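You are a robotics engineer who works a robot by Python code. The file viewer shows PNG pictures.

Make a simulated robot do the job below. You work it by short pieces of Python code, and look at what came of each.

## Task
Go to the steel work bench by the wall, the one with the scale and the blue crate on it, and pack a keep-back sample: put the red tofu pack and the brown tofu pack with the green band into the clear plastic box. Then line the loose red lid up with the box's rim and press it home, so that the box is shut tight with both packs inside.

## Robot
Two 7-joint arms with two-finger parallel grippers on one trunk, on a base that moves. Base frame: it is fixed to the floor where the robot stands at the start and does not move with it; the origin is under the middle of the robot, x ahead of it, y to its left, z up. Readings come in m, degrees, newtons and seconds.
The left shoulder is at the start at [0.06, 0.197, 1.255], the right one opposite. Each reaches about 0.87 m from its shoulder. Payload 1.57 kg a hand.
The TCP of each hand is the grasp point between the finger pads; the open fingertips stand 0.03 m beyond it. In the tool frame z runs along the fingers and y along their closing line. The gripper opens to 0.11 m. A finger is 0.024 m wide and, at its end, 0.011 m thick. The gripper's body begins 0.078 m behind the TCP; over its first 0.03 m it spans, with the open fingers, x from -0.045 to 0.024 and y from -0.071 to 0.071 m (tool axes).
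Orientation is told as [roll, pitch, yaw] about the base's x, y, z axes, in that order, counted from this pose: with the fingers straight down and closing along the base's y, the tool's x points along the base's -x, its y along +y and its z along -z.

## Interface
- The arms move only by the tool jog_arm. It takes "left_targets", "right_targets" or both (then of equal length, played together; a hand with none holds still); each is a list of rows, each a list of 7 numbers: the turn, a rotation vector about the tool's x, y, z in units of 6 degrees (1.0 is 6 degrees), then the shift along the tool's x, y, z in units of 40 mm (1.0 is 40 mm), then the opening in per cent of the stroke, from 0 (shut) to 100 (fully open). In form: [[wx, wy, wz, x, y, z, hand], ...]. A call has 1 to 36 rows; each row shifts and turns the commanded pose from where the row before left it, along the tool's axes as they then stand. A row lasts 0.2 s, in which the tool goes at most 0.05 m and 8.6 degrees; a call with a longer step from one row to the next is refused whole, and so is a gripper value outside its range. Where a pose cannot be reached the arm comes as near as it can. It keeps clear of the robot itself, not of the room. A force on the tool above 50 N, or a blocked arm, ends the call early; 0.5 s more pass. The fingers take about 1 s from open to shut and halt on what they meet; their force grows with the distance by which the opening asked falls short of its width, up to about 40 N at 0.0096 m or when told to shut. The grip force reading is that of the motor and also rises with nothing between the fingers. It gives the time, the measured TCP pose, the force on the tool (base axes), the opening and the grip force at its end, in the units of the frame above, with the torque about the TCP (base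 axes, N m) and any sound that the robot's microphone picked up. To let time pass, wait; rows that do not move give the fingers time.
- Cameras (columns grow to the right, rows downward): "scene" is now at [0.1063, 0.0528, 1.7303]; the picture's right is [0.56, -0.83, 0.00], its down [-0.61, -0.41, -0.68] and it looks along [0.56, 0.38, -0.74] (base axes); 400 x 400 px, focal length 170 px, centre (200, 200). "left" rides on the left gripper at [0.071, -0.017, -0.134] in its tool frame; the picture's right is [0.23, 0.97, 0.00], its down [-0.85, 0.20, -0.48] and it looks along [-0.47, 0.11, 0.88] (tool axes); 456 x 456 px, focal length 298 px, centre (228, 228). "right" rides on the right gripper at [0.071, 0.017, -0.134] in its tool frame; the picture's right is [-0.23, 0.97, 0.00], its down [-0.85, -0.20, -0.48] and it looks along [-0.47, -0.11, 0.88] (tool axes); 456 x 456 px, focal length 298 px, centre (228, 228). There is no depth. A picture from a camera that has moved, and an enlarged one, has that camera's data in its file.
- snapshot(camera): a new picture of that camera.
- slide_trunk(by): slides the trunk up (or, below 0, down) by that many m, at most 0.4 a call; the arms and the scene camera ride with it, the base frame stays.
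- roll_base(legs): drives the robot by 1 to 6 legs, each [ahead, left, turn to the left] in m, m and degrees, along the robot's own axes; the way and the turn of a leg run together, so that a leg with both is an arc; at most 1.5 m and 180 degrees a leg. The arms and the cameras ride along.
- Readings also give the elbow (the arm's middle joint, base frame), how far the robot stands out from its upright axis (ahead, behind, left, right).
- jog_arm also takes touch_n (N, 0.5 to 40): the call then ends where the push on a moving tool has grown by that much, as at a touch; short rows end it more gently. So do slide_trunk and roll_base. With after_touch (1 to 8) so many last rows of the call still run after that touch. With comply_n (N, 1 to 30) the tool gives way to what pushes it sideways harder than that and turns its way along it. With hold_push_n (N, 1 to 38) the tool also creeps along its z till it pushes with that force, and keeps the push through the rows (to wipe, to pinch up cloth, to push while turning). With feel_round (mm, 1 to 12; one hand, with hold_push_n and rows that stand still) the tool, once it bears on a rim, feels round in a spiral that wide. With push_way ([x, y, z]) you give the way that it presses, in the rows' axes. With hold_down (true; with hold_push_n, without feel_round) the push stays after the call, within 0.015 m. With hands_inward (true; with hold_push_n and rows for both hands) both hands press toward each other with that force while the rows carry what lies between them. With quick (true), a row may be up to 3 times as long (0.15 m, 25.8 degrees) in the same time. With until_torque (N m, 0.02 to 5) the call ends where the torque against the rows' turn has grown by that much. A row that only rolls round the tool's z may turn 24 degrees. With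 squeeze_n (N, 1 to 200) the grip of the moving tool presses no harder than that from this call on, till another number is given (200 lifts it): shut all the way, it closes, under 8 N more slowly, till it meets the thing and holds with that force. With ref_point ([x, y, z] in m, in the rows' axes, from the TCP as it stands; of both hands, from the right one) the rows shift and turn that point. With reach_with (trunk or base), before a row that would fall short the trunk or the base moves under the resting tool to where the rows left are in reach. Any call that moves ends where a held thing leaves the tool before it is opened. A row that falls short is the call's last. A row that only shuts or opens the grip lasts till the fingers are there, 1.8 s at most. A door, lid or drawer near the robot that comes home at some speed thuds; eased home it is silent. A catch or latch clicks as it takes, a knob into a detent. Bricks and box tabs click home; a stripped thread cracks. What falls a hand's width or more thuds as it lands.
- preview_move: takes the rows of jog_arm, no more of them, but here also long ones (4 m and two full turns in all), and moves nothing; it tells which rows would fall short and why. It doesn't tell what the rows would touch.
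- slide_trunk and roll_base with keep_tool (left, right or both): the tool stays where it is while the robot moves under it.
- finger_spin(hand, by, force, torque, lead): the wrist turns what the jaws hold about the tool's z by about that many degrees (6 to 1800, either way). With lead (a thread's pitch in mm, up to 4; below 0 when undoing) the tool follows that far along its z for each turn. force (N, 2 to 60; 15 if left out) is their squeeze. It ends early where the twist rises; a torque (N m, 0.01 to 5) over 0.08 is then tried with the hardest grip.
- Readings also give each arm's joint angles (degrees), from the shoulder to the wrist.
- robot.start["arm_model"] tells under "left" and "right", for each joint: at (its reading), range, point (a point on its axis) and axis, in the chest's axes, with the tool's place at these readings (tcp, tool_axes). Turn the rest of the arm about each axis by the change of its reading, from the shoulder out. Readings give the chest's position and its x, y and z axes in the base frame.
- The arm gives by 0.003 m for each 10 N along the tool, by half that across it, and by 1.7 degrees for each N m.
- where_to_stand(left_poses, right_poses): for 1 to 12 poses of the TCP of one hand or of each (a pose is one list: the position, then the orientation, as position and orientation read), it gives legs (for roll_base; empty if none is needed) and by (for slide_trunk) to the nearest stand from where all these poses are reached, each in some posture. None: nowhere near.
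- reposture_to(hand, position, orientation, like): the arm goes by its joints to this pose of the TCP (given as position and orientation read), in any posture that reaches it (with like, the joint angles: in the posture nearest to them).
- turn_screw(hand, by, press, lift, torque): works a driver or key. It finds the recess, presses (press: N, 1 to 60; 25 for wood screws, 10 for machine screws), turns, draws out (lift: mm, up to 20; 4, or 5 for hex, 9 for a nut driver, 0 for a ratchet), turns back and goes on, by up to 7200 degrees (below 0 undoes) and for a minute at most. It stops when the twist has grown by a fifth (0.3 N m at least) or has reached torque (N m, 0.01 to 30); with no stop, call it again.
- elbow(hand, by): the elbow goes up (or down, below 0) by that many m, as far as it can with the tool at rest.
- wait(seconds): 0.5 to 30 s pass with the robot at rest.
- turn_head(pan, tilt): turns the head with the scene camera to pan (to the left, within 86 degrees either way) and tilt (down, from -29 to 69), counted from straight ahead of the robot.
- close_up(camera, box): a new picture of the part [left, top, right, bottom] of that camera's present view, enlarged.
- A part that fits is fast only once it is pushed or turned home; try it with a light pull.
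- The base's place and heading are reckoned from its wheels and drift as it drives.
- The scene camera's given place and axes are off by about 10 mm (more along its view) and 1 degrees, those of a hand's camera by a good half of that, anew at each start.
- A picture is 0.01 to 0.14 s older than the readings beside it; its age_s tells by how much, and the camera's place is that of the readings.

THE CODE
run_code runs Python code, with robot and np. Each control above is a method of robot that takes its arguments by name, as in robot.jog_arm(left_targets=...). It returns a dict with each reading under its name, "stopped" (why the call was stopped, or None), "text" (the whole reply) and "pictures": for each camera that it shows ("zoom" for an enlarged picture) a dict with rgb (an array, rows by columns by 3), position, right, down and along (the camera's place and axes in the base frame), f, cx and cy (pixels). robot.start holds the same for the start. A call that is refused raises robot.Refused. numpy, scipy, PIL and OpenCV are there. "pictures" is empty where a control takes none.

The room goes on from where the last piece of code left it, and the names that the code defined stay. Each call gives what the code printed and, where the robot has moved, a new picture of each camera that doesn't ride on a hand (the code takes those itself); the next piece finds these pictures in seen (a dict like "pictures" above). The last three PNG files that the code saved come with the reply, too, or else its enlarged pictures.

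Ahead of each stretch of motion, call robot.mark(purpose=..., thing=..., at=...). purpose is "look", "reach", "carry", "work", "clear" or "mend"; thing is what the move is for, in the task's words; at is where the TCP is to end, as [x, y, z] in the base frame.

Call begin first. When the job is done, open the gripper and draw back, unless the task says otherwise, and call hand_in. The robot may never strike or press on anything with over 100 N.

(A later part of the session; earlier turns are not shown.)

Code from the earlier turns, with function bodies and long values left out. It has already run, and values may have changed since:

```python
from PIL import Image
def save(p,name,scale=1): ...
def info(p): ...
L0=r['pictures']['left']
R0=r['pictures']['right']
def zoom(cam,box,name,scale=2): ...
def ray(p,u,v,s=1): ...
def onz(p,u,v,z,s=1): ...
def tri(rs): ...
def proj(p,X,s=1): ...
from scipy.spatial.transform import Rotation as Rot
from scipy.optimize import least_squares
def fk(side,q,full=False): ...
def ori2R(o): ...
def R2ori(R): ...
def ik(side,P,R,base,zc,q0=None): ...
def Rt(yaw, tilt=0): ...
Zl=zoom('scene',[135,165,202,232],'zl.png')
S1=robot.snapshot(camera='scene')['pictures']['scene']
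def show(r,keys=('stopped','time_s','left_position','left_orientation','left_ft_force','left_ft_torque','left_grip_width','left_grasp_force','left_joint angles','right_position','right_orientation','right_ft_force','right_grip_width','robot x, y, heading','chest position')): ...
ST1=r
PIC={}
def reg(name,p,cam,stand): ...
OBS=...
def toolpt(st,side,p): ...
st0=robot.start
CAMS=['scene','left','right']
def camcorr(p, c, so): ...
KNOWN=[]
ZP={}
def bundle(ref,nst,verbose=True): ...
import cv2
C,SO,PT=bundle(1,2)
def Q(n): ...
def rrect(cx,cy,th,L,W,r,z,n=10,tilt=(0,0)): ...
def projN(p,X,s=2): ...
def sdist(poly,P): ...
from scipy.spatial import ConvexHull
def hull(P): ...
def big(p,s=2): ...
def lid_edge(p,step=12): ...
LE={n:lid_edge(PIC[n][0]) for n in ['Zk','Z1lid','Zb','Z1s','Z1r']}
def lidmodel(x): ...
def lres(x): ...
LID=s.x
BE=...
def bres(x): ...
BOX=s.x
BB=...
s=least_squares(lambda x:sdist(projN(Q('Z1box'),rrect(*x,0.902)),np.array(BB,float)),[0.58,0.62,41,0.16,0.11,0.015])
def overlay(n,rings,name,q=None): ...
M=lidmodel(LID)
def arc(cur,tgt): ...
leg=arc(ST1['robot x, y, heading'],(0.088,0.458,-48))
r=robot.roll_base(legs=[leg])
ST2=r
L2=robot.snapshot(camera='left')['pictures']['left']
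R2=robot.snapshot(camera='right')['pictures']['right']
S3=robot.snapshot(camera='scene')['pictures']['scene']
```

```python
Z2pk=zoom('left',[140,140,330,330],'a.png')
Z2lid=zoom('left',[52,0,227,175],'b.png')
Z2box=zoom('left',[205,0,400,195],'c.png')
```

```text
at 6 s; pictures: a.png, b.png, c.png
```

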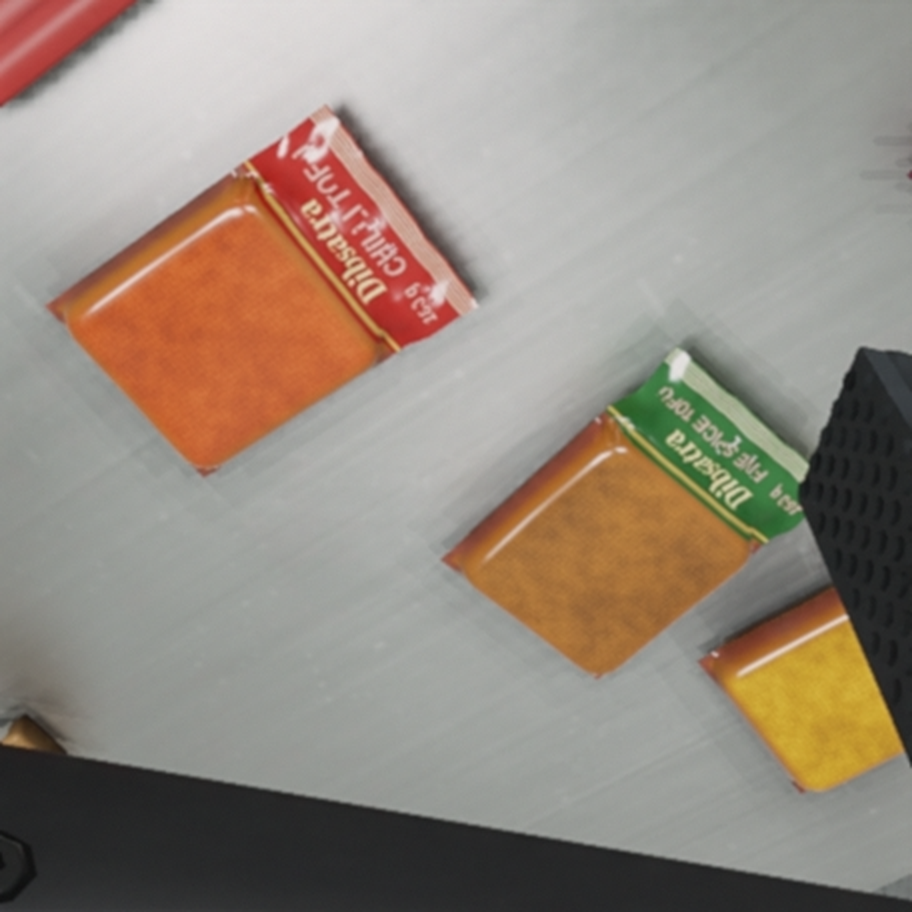

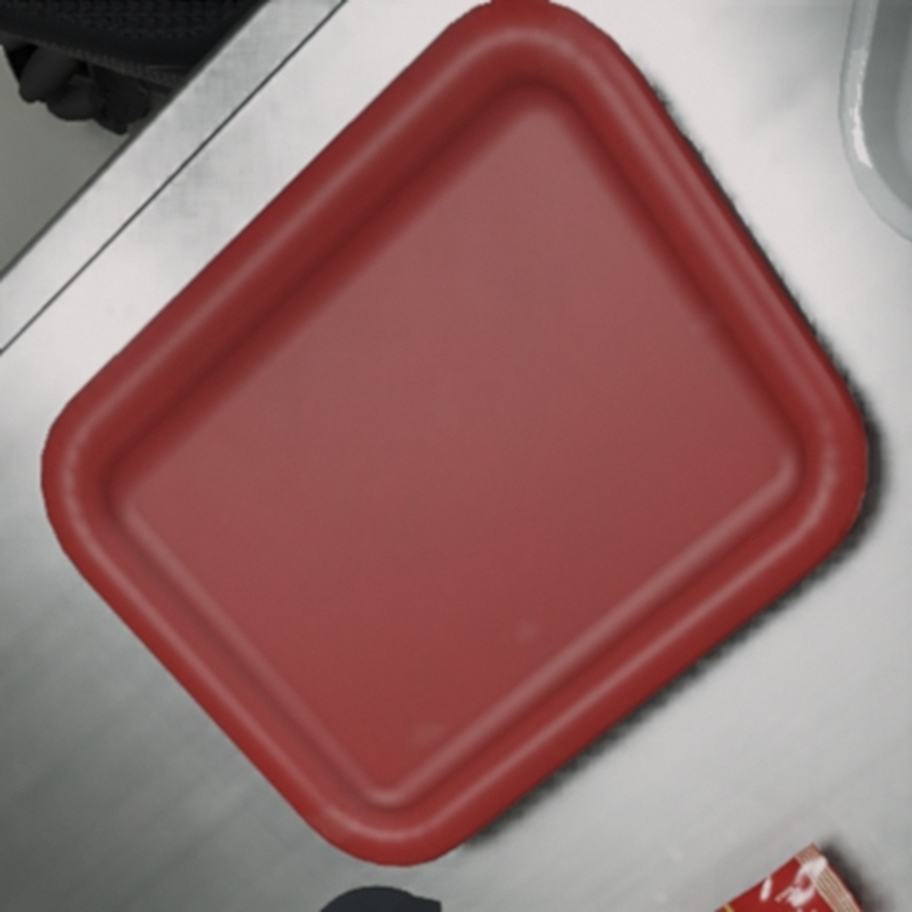

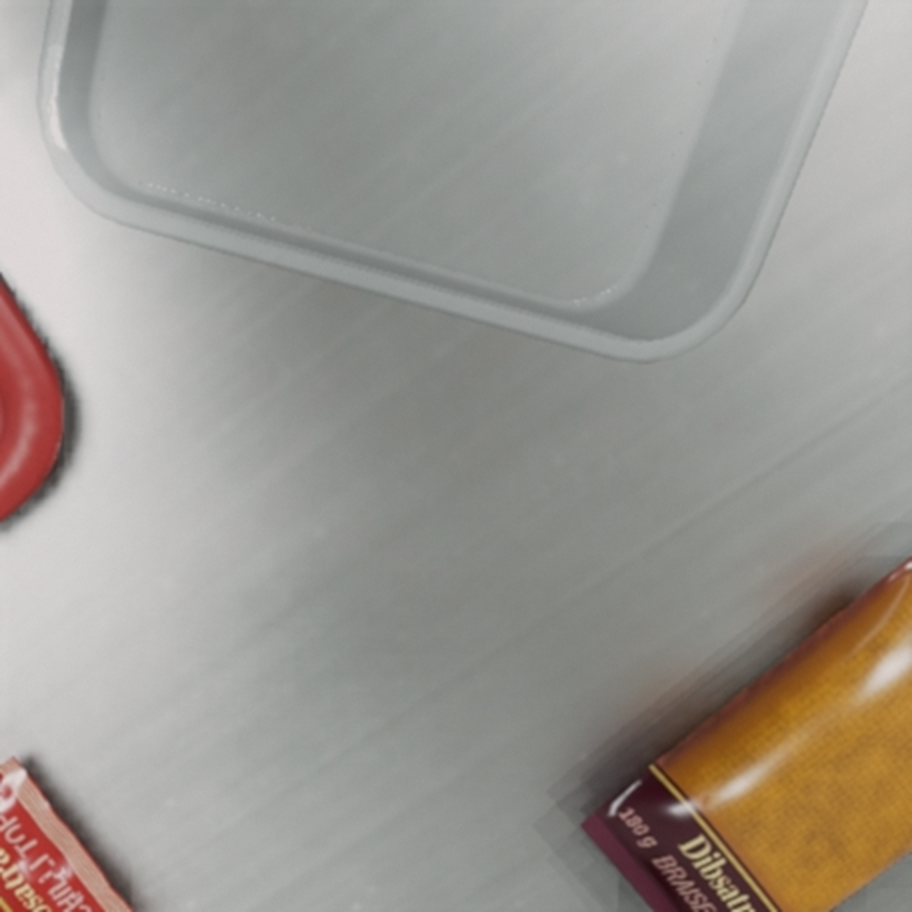

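```python
Z2r=zoom('right',[296,70,456,230],'a.png')
Z2s=zoom('scene',[183,186,253,256],'b.png')
Z2r2=zoom('right',[296,0,456,160],'c.png')
```

```text
at 6 s; pictures: a.png, b.png, c.png
```

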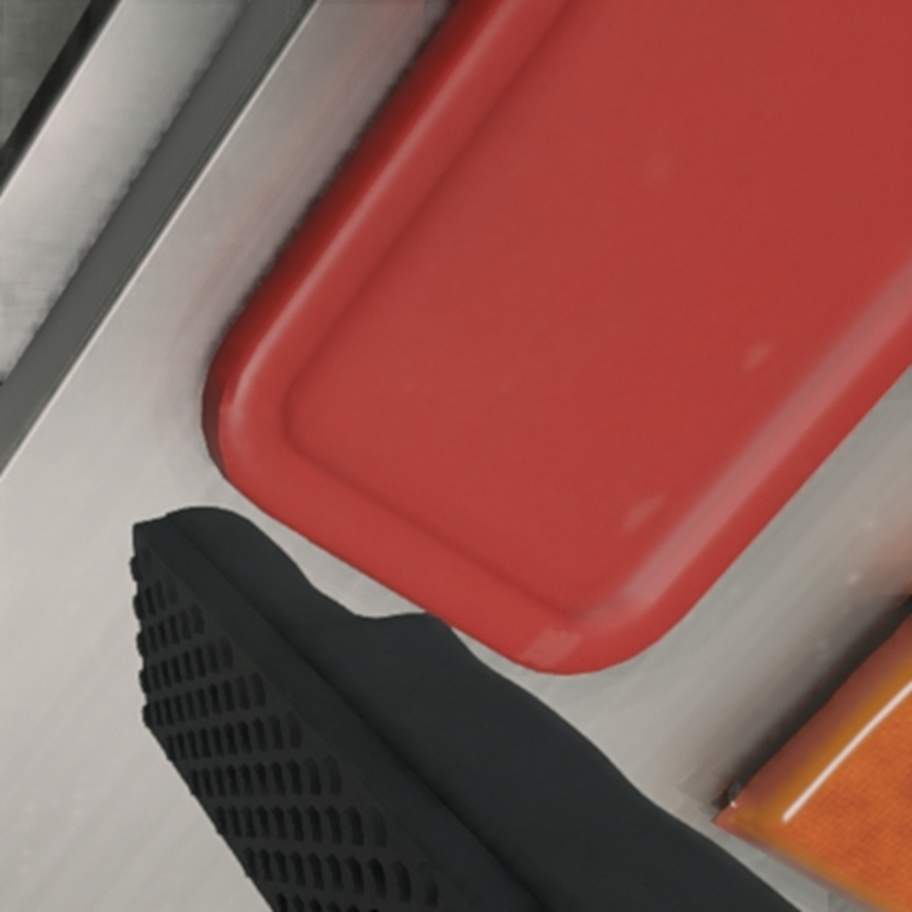

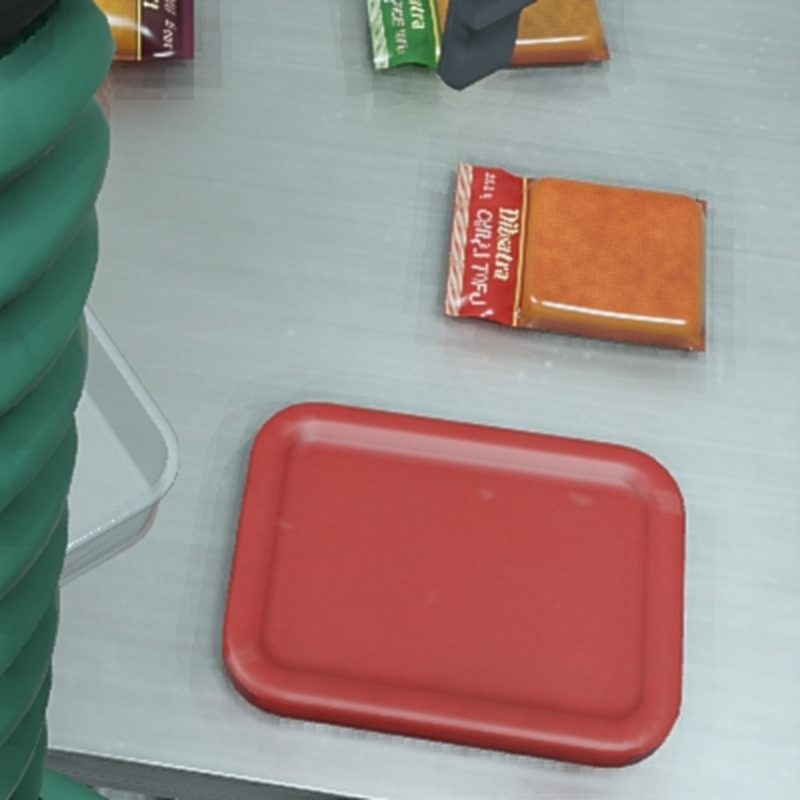

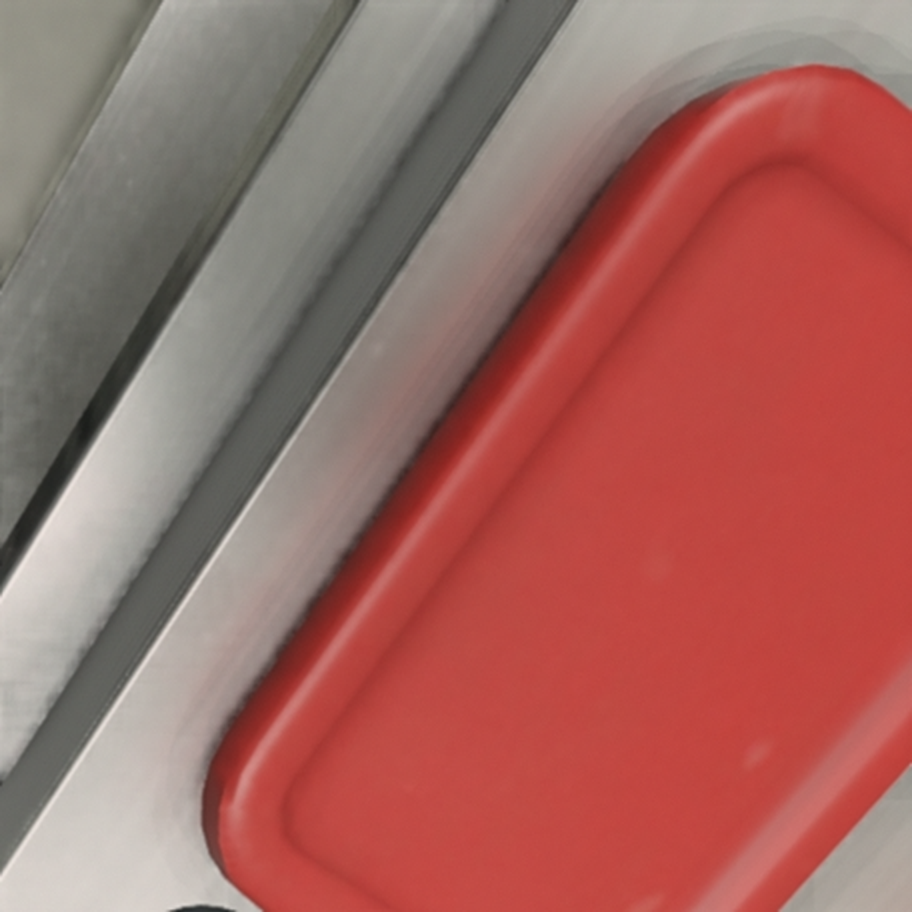

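```python
for n in ['Z2pk','Z2lid','Z2box','L2']: reg(n,globals()[n],'left',2)
for n in ['Z2s','S3']: reg(n,globals()[n],'scene',2)
for n in ['Z2r','Z2r2','R2']: reg(n,globals()[n],'right',2)
def add(k,*o): OBS.setdefault(k,[]).extend(o)
add('RP1',('Z2pk',47,305),('Z2r',714,822),('Z2s',705,351))
add('RP2',('Z2pk',326,105),('Z2s',445,315))
add('RP3',('Z2pk',479,306),('Z2s',459,163))
add('RP4',('Z2pk',204,476),('Z2s',707,201))
add('GP1',('Z2pk',442,560),('Z2s',610,59))
add('GP2',('Z2pk',679,346),('Z2s',375,69))
add('GP4',('Z2pk',598,679))
add('M1',('Z2lid',527,631),('Z2r',757,355),('Z2s',486,493))
add('M2',('Z2lid',428,733),('Z2r',644,512),('Z2s',580,500))
add('M3',('Z2s',285,525))
add('M4',('Z2r',657,166),('Z2s',432,597))
add('B1',('Z2r',869,523)); add('B2',('Z2r',853,578))
add('H3',('L2',52,161),('R2',531,302)); add('H4',('R2',562,322))
add('P1',('L2',63,373),('R2',596,487))
add('Y1',('Z2pk',700,661),('Za',598,331),('Z1s2',596,247))
add('Y2',('Z2pk',800,793),('Za',662,255),('Z1s2',635,152))
del OBS['D1']; ZP.pop('D1')
C,SO,PT=bundle(2,3)
for n in ['Z2s','Z2r','Z2r2']: LE[n]=lid_edge(PIC[n][0])
LE['Z2lid']=np.array([(42,470),(60,540),(150,645),(300,810),(350,853),(400,865),(450,853),(600,745),(800,585),(855,520),(867,455),(850,390),(750,232),(625,55),(585,17),(465,17),(300,177),(100,372),(55,425)],float)
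s=least_squares(lres,LID,loss='soft_l1',f_scale=0.5,x_scale=[.01,.01,1,.01,.01,.01,.01,.01,.05,.05]); LID=s.x; print('lid',LID,np.median(np.abs(s.fun)))
BE['Z2box']=[(48,5),(38,90),(50,160),(85,205),(130,227),(300,274),(450,314),(600,356),(650,362),(705,345),(748,298),(800,170),(865,5)]
BE['Z2s']=[(90,310),(130,365),(170,428),(179,460),(170,487),(150,503)]
s=least_squares(bres,BOX,loss='soft_l1',f_scale=0.7,x_scale=[.01,.01,1,.01,.01,.01,.01]); BOX=s.x; print('box',BOX,s.fun.round(1))
print('yellow line red',onz(Q('Z2pk'),246,161,0.911,2),onz(Q('Z2pk'),400,350,0.911,2),'green',onz(Q('Z2pk'),608,407,0.911,2),onz(Q('Z2pk'),768,541,0.911,2))
print('Y near edge',onz(Q('Za'),475,280,0.911,2),onz(Q('Za'),432,255,0.911,2))
```

```text
cost 93.59571139268839
scene [-0.39  0.17  0.36] [ 0.2  4.3 12.9]
left [-0.46 -0.03  0.19] [ 1.5 -1.3 -5.6]
right [-0.95  0.2  -0.01] [-1.1  0.1 -3.8]
[[-0.0019 -0.0112 -0.0024]
 [-0.0038 -0.0015 -0.0039]
 [ 0.      0.      0.    ]]
RP1 [0.6657 0.294  0.9133] [4.  2.9 2.6]
RP2 [0.6639 0.4145 0.9159] [3.9 3.  3. ]
RP3 [0.7483 0.4154 0.9183] [4.4 3.3 3.5]
RP4 [0.7484 0.2952 0.9137] [4.5 3.2 3.1]
GP1 [0.8267 0.3461 0.916 ] [4.9 3.5 3.7]
GP2 [0.7997 0.4631 0.9183] [4.7 3.6 4.1]
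GP3 [0.8834 0.4812 0.9196] [5.9 4.  5.1]
GP4 [0.9078 0.3645 0.916 ] [5.5 3.8 4.4]
M1 [0.5724 0.388  0.9231] [3.5 2.7 2.7]
M2 [0.5769 0.3471 0.9225] [3.5 2.7 2.6]
M3 [0.5433 0.4723 0.9237] [3.4 2.9 3.2]
M4 [0.5216 0.4064 0.9222] [3.3 2.6 3. ]
B1 [0.65   0.3656 0.9069] [4.6 3.1 3.2]
B2 [0.6544 0.3509 0.9139] [4.8 3.2 3.2]
H1 [0.439  0.6088 0.8457] [ 4.4  6.1 10.2]
H2 [0.41   0.6059 0.8479] [3.8 5.7 9.4]
H3 [0.414 0.245 0.846] [3.1 2.4 3. ]
H4 [0.4448 0.2455 0.8466] [3.3 2.5 3.6]
P1 [0.5345 0.1491 0.9   ] [3.4 2.6 2. ]
Y1 [0.9218 0.4018 0.9173] [5.7 4.  4.8]
Y2 [1.0033 0.4022 0.9189] [6.6 4.3 5.4]
[('M2', 'Z1r', array([7.4, 0.3])), ('M4', 'Z1s', array([ 5. , -1.4])), ('B1', 'Z1pk', array([ 0.3, -4.3])), ('B1', 'Z2r', array([-1. , 43.9])), ('B2', 'Zk', array([ 8.5, 17.6])), ('B2', 'Z1pk', array([ 0.2, -4.1])), ('B2', 'Z2r', array([-1.4, 53.3]))]
lid [ 0.5353  0.3973 90.602   0.1893  0.1385  0.0301  0.9064  0.9277  0.0017
  0.0067] 0.4209813045104931
box [ 0.5688  0.6196 41.993   0.185   0.1329  0.0272  0.9585] [-0.1 -0.7 -1.4 -1.7 -1.4 -0.9 -0.2 -0.   0.2  0.5  0.6  0.3  0.5  0.2
  0.9  0.9  0.9  0.1 -0.5  0.1  0.2 -0.5 -0.8 -0.3  0.4  0.1 -0.1  0.
  0.1  0.5 -0.7 -0.4  1.6  0.6  1.4  2.2  2.1  1.5  0.8 -0.3 -1.4 -1.4
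 -0.3  0.5 -0.4 -2.1 -4.  -2.8 -0.8  0.8  0.8  0.7  0.8  0.1  0.7  0.3
 -0.1  0.2  0.1  0.5 -0.2  0.  -1.1 -2.  -2.2  0.6  1.2 -0.   0.3  0.3
 -1.1]
yellow line red [0.6645 0.3809 0.911 ] [0.7487 0.3824 0.911 ] green [0.8093 0.4299 0.911 ] [0.8922 0.4492 0.911 ]
Y near edge [0.9263 0.4922 0.911 ] [0.9318 0.5275 0.911 ]
at 6 s; pictures: none, as the robot has not moved
```

```python
OBS['B1']=[o for o in OBS['B1'] if o[0]!='Z2r']+[('Z2r',853,578)]
OBS['B2']=[o for o in OBS['B2'] if o[0]!='Z2r']
def vid(n): p,c,s=PIC[n]; return (c,s)+tuple(np.round(p['position'],4))
VO={}
ZP.clear()
for k in ('P1','B1','B2'): ZP[k]=(0.900,0.003)
def bundle(ref,nst,verbose=True):
    global C,SO,PT,VO
    names=list(OBS); X0=[tri([ray(PIC[n][0],u,v,2) for n,u,v in OBS[k]])[0] for k in names]
    used={o[0] for k in names for o in OBS[k]}|{k[0] for k in KNOWN}
    views=sorted({vid(n) for n in used}); nv=len(views); vi={n:views.index(vid(n)) for n in used}
    o1=18+3*nst; o2=o1+6*nv
    x0=np.r_[np.zeros(o2),np.ravel(X0)]
    def unpack(x): return {c:x[6*i:6*i+6] for i,c in enumerate(CAMS)},x[18:o1].reshape(-1,3),x[o1:o2].reshape(-1,6),x[o2:].reshape(-1,3)
    def res(x,det=False):
        C,SO,V,X=unpack(x); out=[]; D=[]; cache={}
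        for n in used:
            p,c,s=PIC[n]
            if vi[n] not in cache: cache[vi[n]]=camcorr(p,C[c]+V[vi[n]],SO[s])
        Qs={n:dict(cache[vi[n]],f=PIC[n][0]['f'],cx=PIC[n][0]['cx'],cy=PIC[n][0]['cy']) for n in used}
        for k,Xk in zip(names,X):
            for n,u,v in OBS[k]:
                e=proj(Qs[n],Xk,2)-[u,v]; sg=np.hypot(1.5,Qs[n]['f']*2*0.0006); out+=list(e/sg); D.append((k,n,e.round(1)))
            if k in ZP: out.append((Xk[2]-ZP[k][0])/ZP[k][1])
        for n,u,v,Xw,sg in KNOWN:
            p,c,s=PIC[n]; q=camcorr(p,C[c],np.zeros(3)); e=proj(q,Xw,2)-[u,v]
            d=np.linalg.norm(Xw-q['position']); out+=list(e/(2*q['f']*sg/d)); D.append(('known',n,e.round(1)))
        for c in CAMS:
            k=1.0 if c=='scene' else 0.55
            out+=list(C[c][:3]/(np.radians(0.7)*k))+list(C[c][3:]/(np.array([0.007,0.007,0.012])*k))
        for s in range(nst): out+=list(SO[s]/(np.array([0.008,0.008,0.01]) if s!=ref else 1e-5))
        out+=list((V/np.r_[[np.radians(0.12)]*3,[0.0008]*3]).ravel())
        return D if det else np.array(out)
    s=least_squares(res,x0,loss='soft_l1',x_scale=0.01,max_nfev=40)
    C,SO,V,X=unpack(s.x); VO=dict(zip(views,V)); PT=dict(zip(names,X))
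    cov=np.linalg.pinv(s.jac.T@s.jac); sd=np.sqrt(np.diag(cov))[o2:].reshape(-1,3)
    if verbose:
        print('cost',s.cost)
        for c in CAMS: print(c,np.degrees(C[c][:3]).round(2),(C[c][3:]*1000).round(1))
        print(SO)
        for k,Xk,sk in zip(names,X,sd): print(k,Xk,(sk*1000).round(1))
        print([d for d in res(s.x,True) if np.abs(d[2]).max()>4])
def Q(n): p,c,s=PIC[n]; return camcorr(p,C[c]+VO.get(vid(n),0),SO[s])
bundle(2,3)
def refit():
    global LID,BOX
    s=least_squares(lres,LID,loss='soft_l1',f_scale=0.5,x_scale=[.01,.01,1,.01,.01,.01,.01,.01,.05,.05]); LID=s.x; print('lid',LID,np.median(np.abs(s.fun)))
    s=least_squares(bres,BOX,loss='soft_l1',f_scale=0.7,x_scale=[.01,.01,1,.01,.01,.01,.01]); BOX=s.x; print('box',BOX,np.median(np.abs(s.fun)))
refit()
Zfin=zoom('left',[100,150,360,410],'a.png')
```

```text
cost 19.158529802066468
scene [-0.7   0.03  0.47] [ 2.7  3.6 19.5]
left [-0.06 -0.32  0.15] [ 1.7 -2.  -4. ]
right [-0.34  0.15 -0.23] [-1.6  2.9 -3.3]
[[-0.0012 -0.0062 -0.0066]
 [-0.0028 -0.0003 -0.0031]
 [ 0.      0.      0.    ]]
RP1 [0.6613 0.2955 0.913 ] [4.2 3.7 2.2]
RP2 [0.6602 0.4148 0.9146] [4.1 3.8 2.5]
RP3 [0.7442 0.4158 0.9162] [4.6 4.  3. ]
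RP4 [0.7437 0.2964 0.9126] [4.6 3.9 2.7]
GP1 [0.8219 0.3468 0.9138] [5.2 4.2 3.2]
GP2 [0.7958 0.4632 0.9151] [4.9 4.2 3.6]
GP3 [0.879  0.4811 0.9159] [6.1 4.6 4.5]
GP4 [0.9027 0.3648 0.9134] [5.9 4.4 3.9]
M1 [0.5689 0.389  0.9232] [3.7 3.5 2.3]
M2 [0.5731 0.3486 0.9232] [3.8 3.5 2.2]
M3 [0.54   0.4726 0.9239] [3.7 3.7 2.8]
M4 [0.5182 0.4074 0.9229] [3.6 3.5 2.6]
B1 [0.6497 0.364  0.9003] [4.2 3.7 2.2]
B2 [0.6574 0.3465 0.8982] [4.3 3.7 2.6]
H1 [0.436  0.6062 0.8503] [4.8 6.3 9.6]
H2 [0.4075 0.6037 0.8524] [4.4 6.1 9.2]
H3 [0.4105 0.2473 0.8487] [3.7 3.6 3. ]
H4 [0.441  0.2479 0.8496] [3.9 3.6 3.9]
P1 [0.5305 0.1518 0.9012] [3.9 3.8 2.4]
Y1 [0.9171 0.4019 0.9142] [6.2 4.5 4.4]
Y2 [0.9982 0.4022 0.9152] [7.1 4.8 4.8]
[]
lid [ 0.5315  0.3982 90.4761  0.1879  0.1377  0.0296  0.9085  0.9281 -0.0023
  0.0056] 0.3080791947482135
box [ 0.566   0.6193 41.8763  0.1832  0.1324  0.0263  0.9575] 0.3832303322014921
at 6 s; pictures: a.png
```

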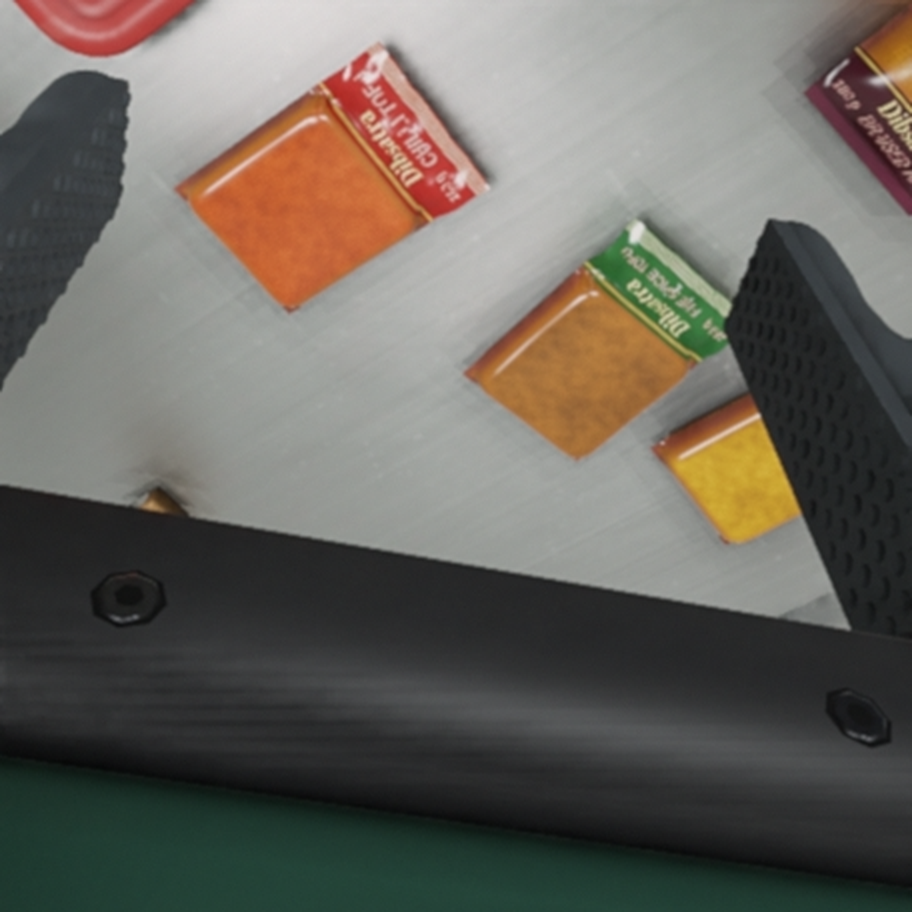

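```python
def cam_in_tool(n,st,side):
    q=camcorr(PIC[n][0],C[side],np.zeros(3)); R=ori2R(st[side+'_orientation']); P=np.array(st[side+'_position'])
    o=dict(q); o.update(position=R.T@(q['position']-P),right=R.T@q['right'],down=R.T@q['down'],along=R.T@q['along']); return o
def onplane(p,u,v,axis,val):
    o,d=ray(p,u,v,2); return o+d*(val-o[axis])/d[axis]
T=cam_in_tool('Zj',st0,'left'); print(T['position'])
print('pad tip corners',onplane(T,486,52,1,0.055),onplane(T,396,265,1,0.055),'pad lower edge',onplane(T,650,872,1,0.055))
for xx in (0.010,0.012):
    print('outer',xx,[onplane(T,u,v,0,xx)[1:] for u,v in [(486,52),(525,57),(570,70),(615,115),(665,195),(720,262),(760,290),(808,307),(860,385),(910,447)]])
T=cam_in_tool('L2',ST2,'left')
print('tips L2',onplane(T,271,347,1,-0.055),onplane(T,270,395,1,-0.055),onplane(T,640,427,1,0.055),onplane(T,614,484,1,0.055))
print('outer',[onplane(T,u,v,0,0.012)[1:] for u,v in [(271,347),(245,341),(225,352),(205,378),(165,385),(135,412),(100,445),(50,490),(10,520)]])
print('outer',[onplane(T,u,v,0,0.012)[1:] for u,v in [(640,427),(665,432),(690,470),(705,488),(730,497),(760,540),(800,590),(860,675)]])
q=Q('Z1box'); c,s_=np.cos(np.radians(BOX[2])),np.sin(np.radians(BOX[2]))
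def inbox(X): d=np.array(X[:2])-BOX[:2]; return np.array([c*d[0]+s_*d[1],-s_*d[0]+c*d[1]])
print('inner rim',[inbox(onz(q,u,v,BOX[6],2)) for u,v in [(250,684),(100,595),(500,180),(700,325),(170,320),(700,680)]])
print('floor',[inbox(onz(q,u,v,0.903,2)) for u,v in [(500,275),(250,628),(600,595)]])
```

```text
[ 0.0756 -0.0155 -0.1366]
pad tip corners [0.0116 0.055  0.0258] [-0.0105  0.055   0.0261] pad lower edge [-0.0114  0.055  -0.0442]
outer 0.01 [array([0.0568, 0.03  ]), array([0.0607, 0.0308]), array([0.0647, 0.03  ]), array([0.0662, 0.022 ]), array([0.0657, 0.008 ]), array([ 0.0665, -0.0019]), array([ 0.0684, -0.0052]), array([ 0.0718, -0.0063]), array([ 0.0713, -0.0165]), array([ 0.0717, -0.0236])]
outer 0.012 [array([0.0546, 0.0249]), array([0.0584, 0.0257]), array([0.0623, 0.0249]), array([0.0638, 0.0172]), array([0.0632, 0.0036]), array([ 0.064, -0.006]), array([ 0.0659, -0.0092]), array([ 0.0691, -0.0103]), array([ 0.0686, -0.0202]), array([ 0.069, -0.027])]
tips L2 [ 0.0156 -0.055   0.0178] [-0.0002 -0.055   0.0212] [0.0113 0.055  0.0282] [-0.0107  0.055   0.0297]
outer [array([-0.0572,  0.027 ]), array([-0.0647,  0.0273]), array([-0.0666,  0.0164]), array([-0.0652, -0.0019]), array([-0.0712, -0.0098]), array([-0.0711, -0.0246]), array([-0.0706, -0.0391]), array([-0.0705, -0.0548]), array([-0.0712, -0.0635])]
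outer [array([0.0542, 0.0263]), array([0.0624, 0.0266]), array([0.062 , 0.0032]), array([ 0.0629, -0.0057]), array([ 0.0689, -0.0079]), array([ 0.0683, -0.0263]), array([ 0.0691, -0.043 ]), array([ 0.0684, -0.0648])]
inner rim [array([-0.016 , -0.0615]), array([-0.064 , -0.0616]), array([-0.036 ,  0.0622]), array([0.0259, 0.0622]), array([-0.0854,  0.0009]), array([ 0.0878, -0.0017])]
floor [array([-0.0045,  0.0553]), array([-0.0067, -0.0543]), array([0.0775, 0.0042])]
at 6 s; pictures: none, as the robot has not moved
```

```python
from scipy.spatial.transform import Slerp
from math import comb
CUR=ST2
def pose(side): return np.array(CUR[side+'_position'],float),ori2R(CUR[side+'_orientation'])
def bez(ctrl,t):
    n=len(ctrl)-1; return sum(comb(n,i)*(1-t)**(n-i)*t**i*np.array(c,float) for i,c in enumerate(ctrl))
def ease(n,a=0.3):
    t=(np.arange(n)+0.5)/n; v=np.minimum(1,np.minimum(t,1-t)/a)**0.8; return np.cumsum(v)/v.sum()
def curve(P0,R0,ctrl,R1,g0,g1,n=None,vmax=0.042,wmax=7.5,rot=(0,1),grip=(0,1)):
    ts=np.linspace(0,1,300); pts=np.array([bez([P0]+list(ctrl),t) for t in ts]); L=np.r_[0,np.cumsum(np.linalg.norm(np.diff(pts,axis=0),axis=1))]
    rv=Rot.from_matrix(R0.T@R1).as_rotvec(); ang=np.degrees(np.linalg.norm(rv))/(rot[1]-rot[0])
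    if n is None:
        n=2
        while np.diff(np.r_[0,ease(n)]).max()*max(L[-1]/vmax,ang/wmax)>1: n+=1
    out=[]
    for s in ease(n):
        P=np.array([np.interp(s*L[-1],L,pts[:,k]) for k in range(3)]) if L[-1]>1e-6 else P0
        u=np.clip((s-rot[0])/(rot[1]-rot[0]),0,1); w=np.clip((s-grip[0])/(grip[1]-grip[0]),0,1)
        out.append((P,R0@Rot.from_rotvec(rv*u).as_matrix(),g0+(g1-g0)*w))
    return out
def torows(P,R,seq):
    rows=[]
    for P1,R1,g in seq:
        w=np.degrees(Rot.from_matrix(R.T@R1).as_rotvec())/6; d=R.T@(P1-P)/0.04
        rows.append([float(x) for x in (*w,*d,np.clip(g,0,100))]); P,R=P1,R1
    return rows
def jog(**kw):
    global CUR
    r=robot.jog_arm(**kw); CUR=r; return r
def brief(r,sides=('left',)):
    print('t',r['time_s'],'stopped',r['stopped'])
    for s in sides: print(s,r[s+'_position'],r[s+'_orientation'],'F',r[s+'_ft_force'],'T',r[s+'_ft_torque'],'w',r[s+'_grip_width'],'gf',r[s+'_grasp_force'],'q',r[s+'_joint angles'])
    std=set(robot.start.keys()); ex=[l for l in r['text'].split('\n') if l.split(':')[0] not in std]
    print('chest',r['chest position'],ex)
P,R=pose('left'); tgt=np.array([0.7025,0.342,1.0])
seq=curve(P,R,[[0.7025,0.342,1.13],tgt],Rt(-89.5),100,100,rot=(0,0.85)); rows=torows(P,R,seq); print(len(rows))
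pv=robot.preview_move(left_targets=rows); print(pv['text'])
```

```text
9
every row is in reach
at 6 s; pictures: scene
```

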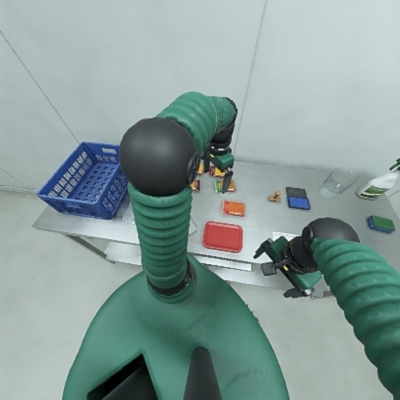

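```python
robot.mark(purpose='reach',thing='red tofu pack',at=[0.7025,0.342,0.936])
r=jog(left_targets=rows); brief(r); ST3=r
L3=robot.snapshot(camera='left')['pictures']['left']; reg('L3',L3,'left',2); save(L3,'a.png',2)
print([(k,proj(Q('L3'),PT[k],2).round()) for k in ('RP1','RP2','RP3','RP4')])
Z3s=zoom('scene',[140,160,260,280],'b.png'); reg('Z3s',Z3s,'scene',2)
```

```text
t 8.9 stopped None
left [0.6983, 0.3418, 1.0027] [-0.1, -0.1, -89.6] F [0.1, 1.4, 0.2] T [-0.02, 0.04, 0.01] w 0.1101 gf 0.1 q [26.0, 43.3, 5.0, 95.6, -5.2, 41.1, -60.0]
chest [0.0897, 0.4568, 1.2537] ["left joints allow a turn about the tool's z of: [150.0, -270.0]"]
[('RP1', array([340., 433.])), ('RP2', array([386., 117.])), ('RP3', array([630., 179.])), ('RP4', array([527., 470.]))]
at 9 s; pictures: scene, a.png, b.png
```

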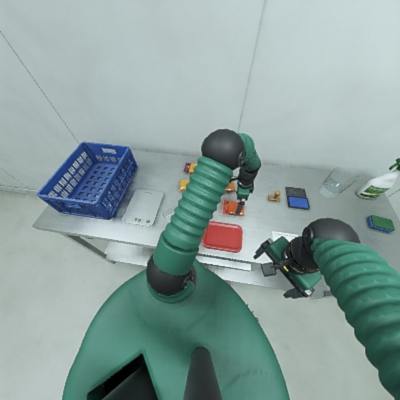

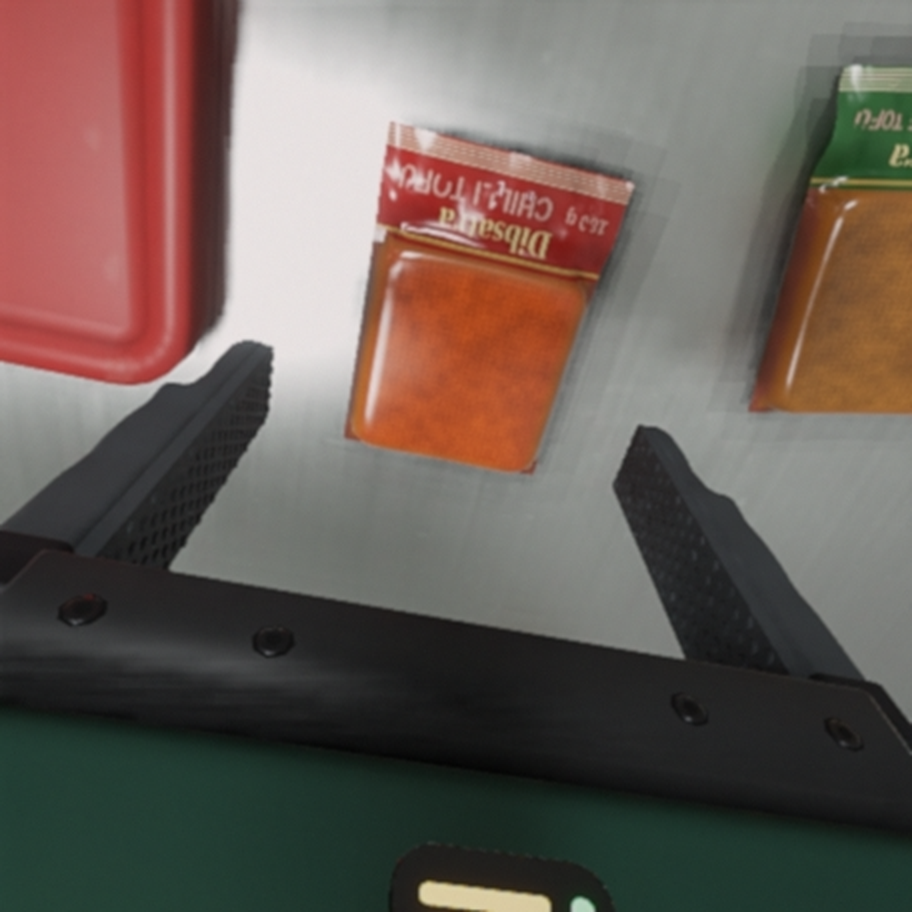

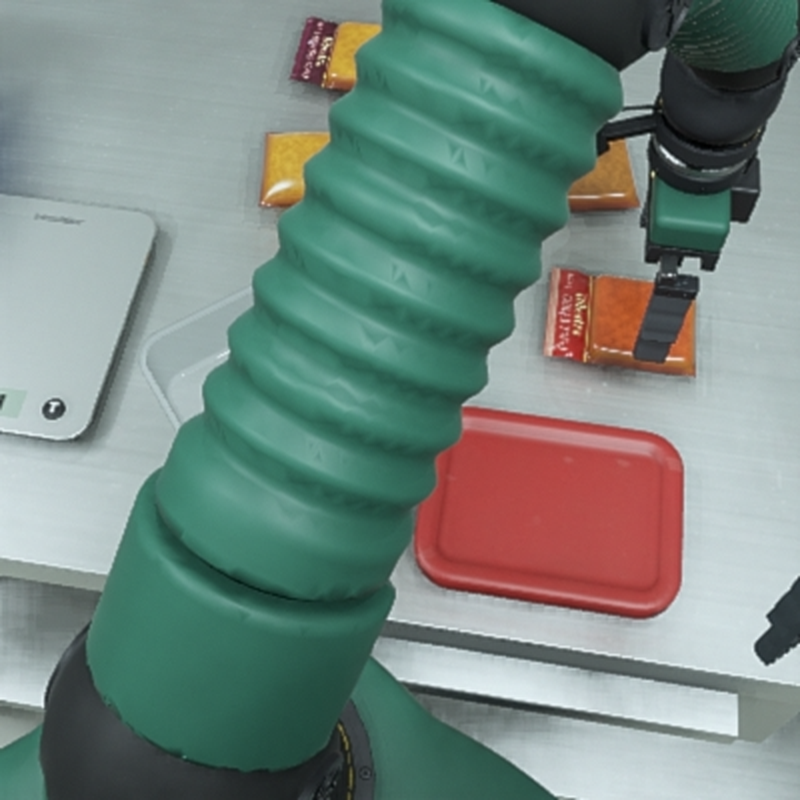

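```python
add('RP1',('L3',345,437)); add('RP2',('L3',391,122)); add('RP3',('L3',635,183)); add('RP4',('L3',533,473))
add('GP1',('L3',749,410)); add('GP2',('L3',843,66)); add('M1',('L3',93,137)); add('M2',('L3',55,252))
KNOWN[:]=[('L3',640,427,toolpt(ST3,'left',[0.011,0.055,0.028]),0.0015),('L3',614,484,toolpt(ST3,'left',[-0.011,0.055,0.028]),0.0015),('L3',271,347,toolpt(ST3,'left',[0.011,-0.055,0.028]),0.0015)]
bundle(2,3); refit()
print(L2['position'],Z2pk['position'],Zfin['position'])
```

```text
cost 64.12445617366564
scene [-0.85  0.09  0.39] [ 2.7  2.9 20.6]
left [ 0.   -0.25  0.04] [-0.6 -2.7 -2.9]
right [-0.41  0.09 -0.28] [-1.7  2.6 -1.9]
[[-0.0013 -0.0053 -0.0082]
 [-0.0027 -0.     -0.0033]
 [ 0.      0.      0.    ]]
RP1 [0.6609 0.2942 0.9117] [1.3 1.4 1.8]
RP2 [0.6594 0.4135 0.9135] [1.3 1.3 2. ]
RP3 [0.7435 0.4147 0.9147] [1.5 1.4 2.5]
RP4 [0.7436 0.2951 0.9106] [1.6 1.6 2.3]
GP1 [0.8217 0.3456 0.9118] [2.  1.7 2.7]
GP2 [0.7958 0.4619 0.9121] [1.8 1.5 2.7]
GP3 [0.8795 0.4801 0.9129] [3.4 1.9 3.9]
GP4 [0.9029 0.3637 0.9108] [2.6 1.9 3.3]
M1 [0.5684 0.3877 0.9221] [1.2 1.3 1.8]
M2 [0.5718 0.3475 0.9235] [1.3 1.3 1.9]
M3 [0.5391 0.4711 0.9235] [1.4 1.3 2.5]
M4 [0.5173 0.4061 0.9225] [1.3 1.3 2.2]
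B1 [0.6487 0.3628 0.8995] [1.5 1.3 2. ]
B2 [0.6564 0.3454 0.8975] [1.9 1.5 2.6]
H1 [0.4355 0.6046 0.8493] [3.5 4.9 9.5]
H2 [0.4069 0.6018 0.8518] [3.  4.7 9.1]
H3 [0.4102 0.2463 0.8487] [1.6 1.9 2.7]
H4 [0.4405 0.247  0.8497] [2.1 1.8 3.8]
P1 [0.5301 0.1511 0.9008] [1.7 1.9 2.1]
Y1 [0.9175 0.4007 0.9113] [3.2 2.  3.8]
Y2 [0.9993 0.4011 0.9117] [3.8 2.2 4. ]
[('M2', 'L3', array([51.5, 14. ]))]
lid [ 0.5307  0.3969 90.5113  0.1874  0.1374  0.0296  0.9082  0.9276 -0.0043
  0.0058] 0.2989933433093074
box [ 0.5648  0.6175 41.9647  0.1827  0.1321  0.0262  0.957 ] 0.3174153498336022
[0.578  0.5109 1.3547] [0.578  0.5109 1.3547] [0.578  0.5109 1.3547]
at 9 s; pictures: none, as the robot has not moved
```

```python
OBS['M2']=[o for o in OBS['M2'] if o[0]!='L3']
P,R=pose('left'); tgt=np.array([0.702,0.341,0.936])
seq=curve(P,R,[[0.702,0.341,0.98],tgt],Rt(-89.4),100,92,n=4); seq+=[(tgt,Rt(-89.4),0)]
robot.mark(purpose='reach',thing='red tofu pack',at=tgt.tolist())
r=jog(left_targets=torows(P,R,seq),squeeze_n=14); brief(r); ST4=r
L4=robot.snapshot(camera='left')['pictures']['left']; reg('L4',L4,'left',2); save(L4,'a.png',2)
```

```text
t 13.9 stopped None
left [0.7021, 0.3403, 0.9374] [0.4, 0.4, -89.0] F [0.2, -0.3, 0.5] T [0.01, 0.06, 0.0] w 0.0702 gf 10.4 q [24.9, 52.2, 3.8, 93.3, -6.2, 34.5, -58.6]
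chest [0.0896, 0.4566, 1.2537] ["left joints allow a turn about the tool's z of: [150.0, -270.0]"]
at 14 s; pictures: scene, a.png
```

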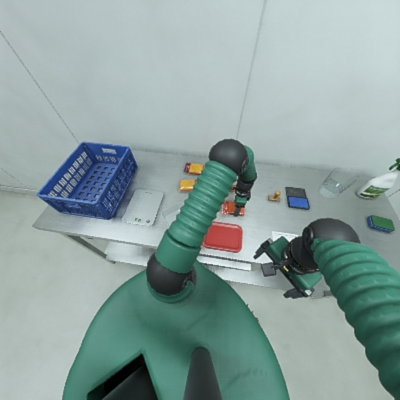

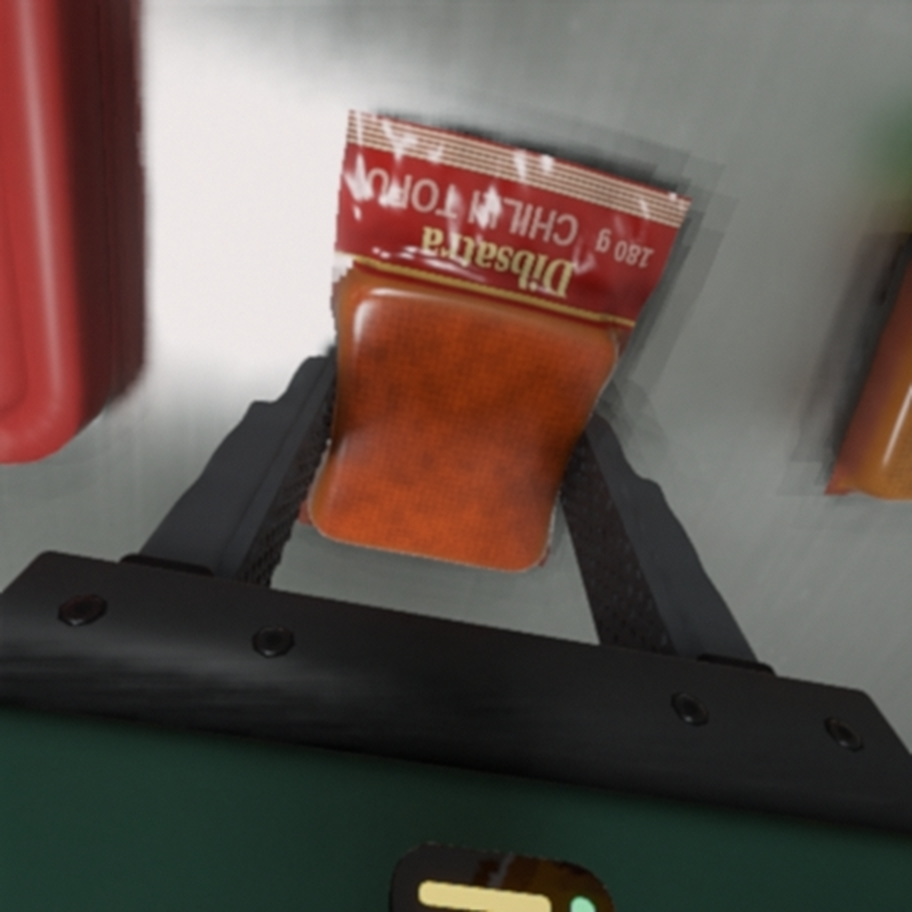

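```python
Z4=zoom('left',[0,20,230,250],'c.png'); reg('Z4',Z4,'left',2)
ub=np.array([np.cos(np.radians(BOX[2])),np.sin(np.radians(BOX[2])),0]); vb=np.array([-ub[1],ub[0],0])
P,R=pose('left'); tgt=np.array([BOX[0],BOX[1],1.012])-0.014*ub
seq=curve(P,R,[P+[0,0,0.11],[tgt[0]+0.02,tgt[1]-0.04,1.07],tgt],Rt(BOX[2]-180),0,0,vmax=0.036,rot=(0.15,0.9)); rows=torows(P,R,seq)
print(len(rows),robot.preview_move(left_targets=rows)['text'], np.array([s[0] for s in seq]))
```

```text
14 every row is in reach [[0.702  0.3406 0.9438]
 [0.7004 0.3434 0.9588]
 [0.695  0.3529 0.979 ]
 [0.6844 0.3719 0.9999]
 [0.6696 0.3984 1.0173]
 [0.6536 0.4271 1.0293]
 [0.637  0.4569 1.0372]
 [0.6202 0.4872 1.0417]
 [0.6032 0.5178 1.043 ]
 [0.5864 0.5484 1.0404]
 [0.5722 0.5744 1.0343]
 [0.5621 0.5932 1.0256]
 [0.5563 0.6043 1.0167]
 [0.5544 0.6081 1.012 ]]
at 14 s; pictures: scene, c.png
```

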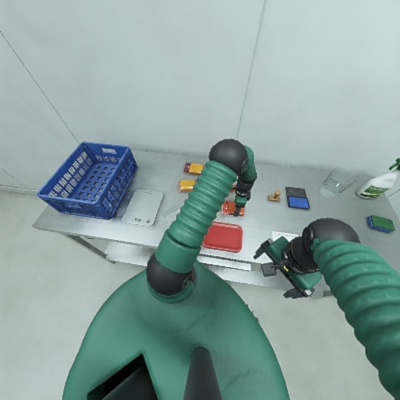

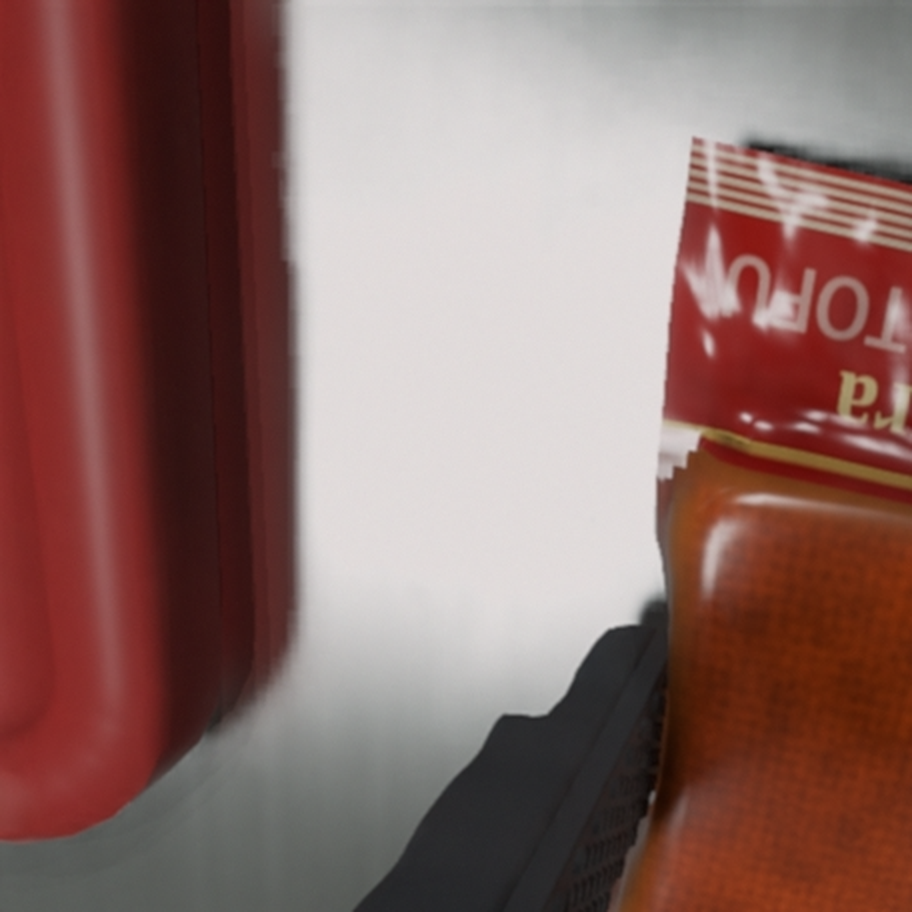

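```python
robot.mark(purpose='carry',thing='red tofu pack',at=[float(tgt[0]),float(tgt[1]),0.941])
r=jog(left_targets=rows); brief(r); ST5=r
L5=robot.snapshot(camera='left')['pictures']['left']; reg('L5',L5,'left',2); overlay('L5',[rrect(*BOX)],'a.png')
Z5s=zoom('scene',[130,165,230,265],'b.png'); reg('Z5s',Z5s,'scene',2)
```

```text
t 16.5 stopped stopped in row 11 (left hand): the held thing left the tool; the commanded pose is now the measured one
left [0.6052, 0.519, 1.0421] [0.3, -0.1, -124.6] F [0.1, -0.5, 0.5] T [0.01, 0.03, -0.01] w 0.0633 gf 0.0 q [57.4, 20.7, 15.4, 129.1, -10.0, 30.9, -111.1]
chest [0.0902, 0.4563, 1.2537] ["left joints allow a turn about the tool's z of: [110.0, -340.0]", 'stopped in row 11 (left hand): the held thing left the tool; the commanded pose is now the measured one']
at 18 s; pictures: scene, a.png, b.png
```

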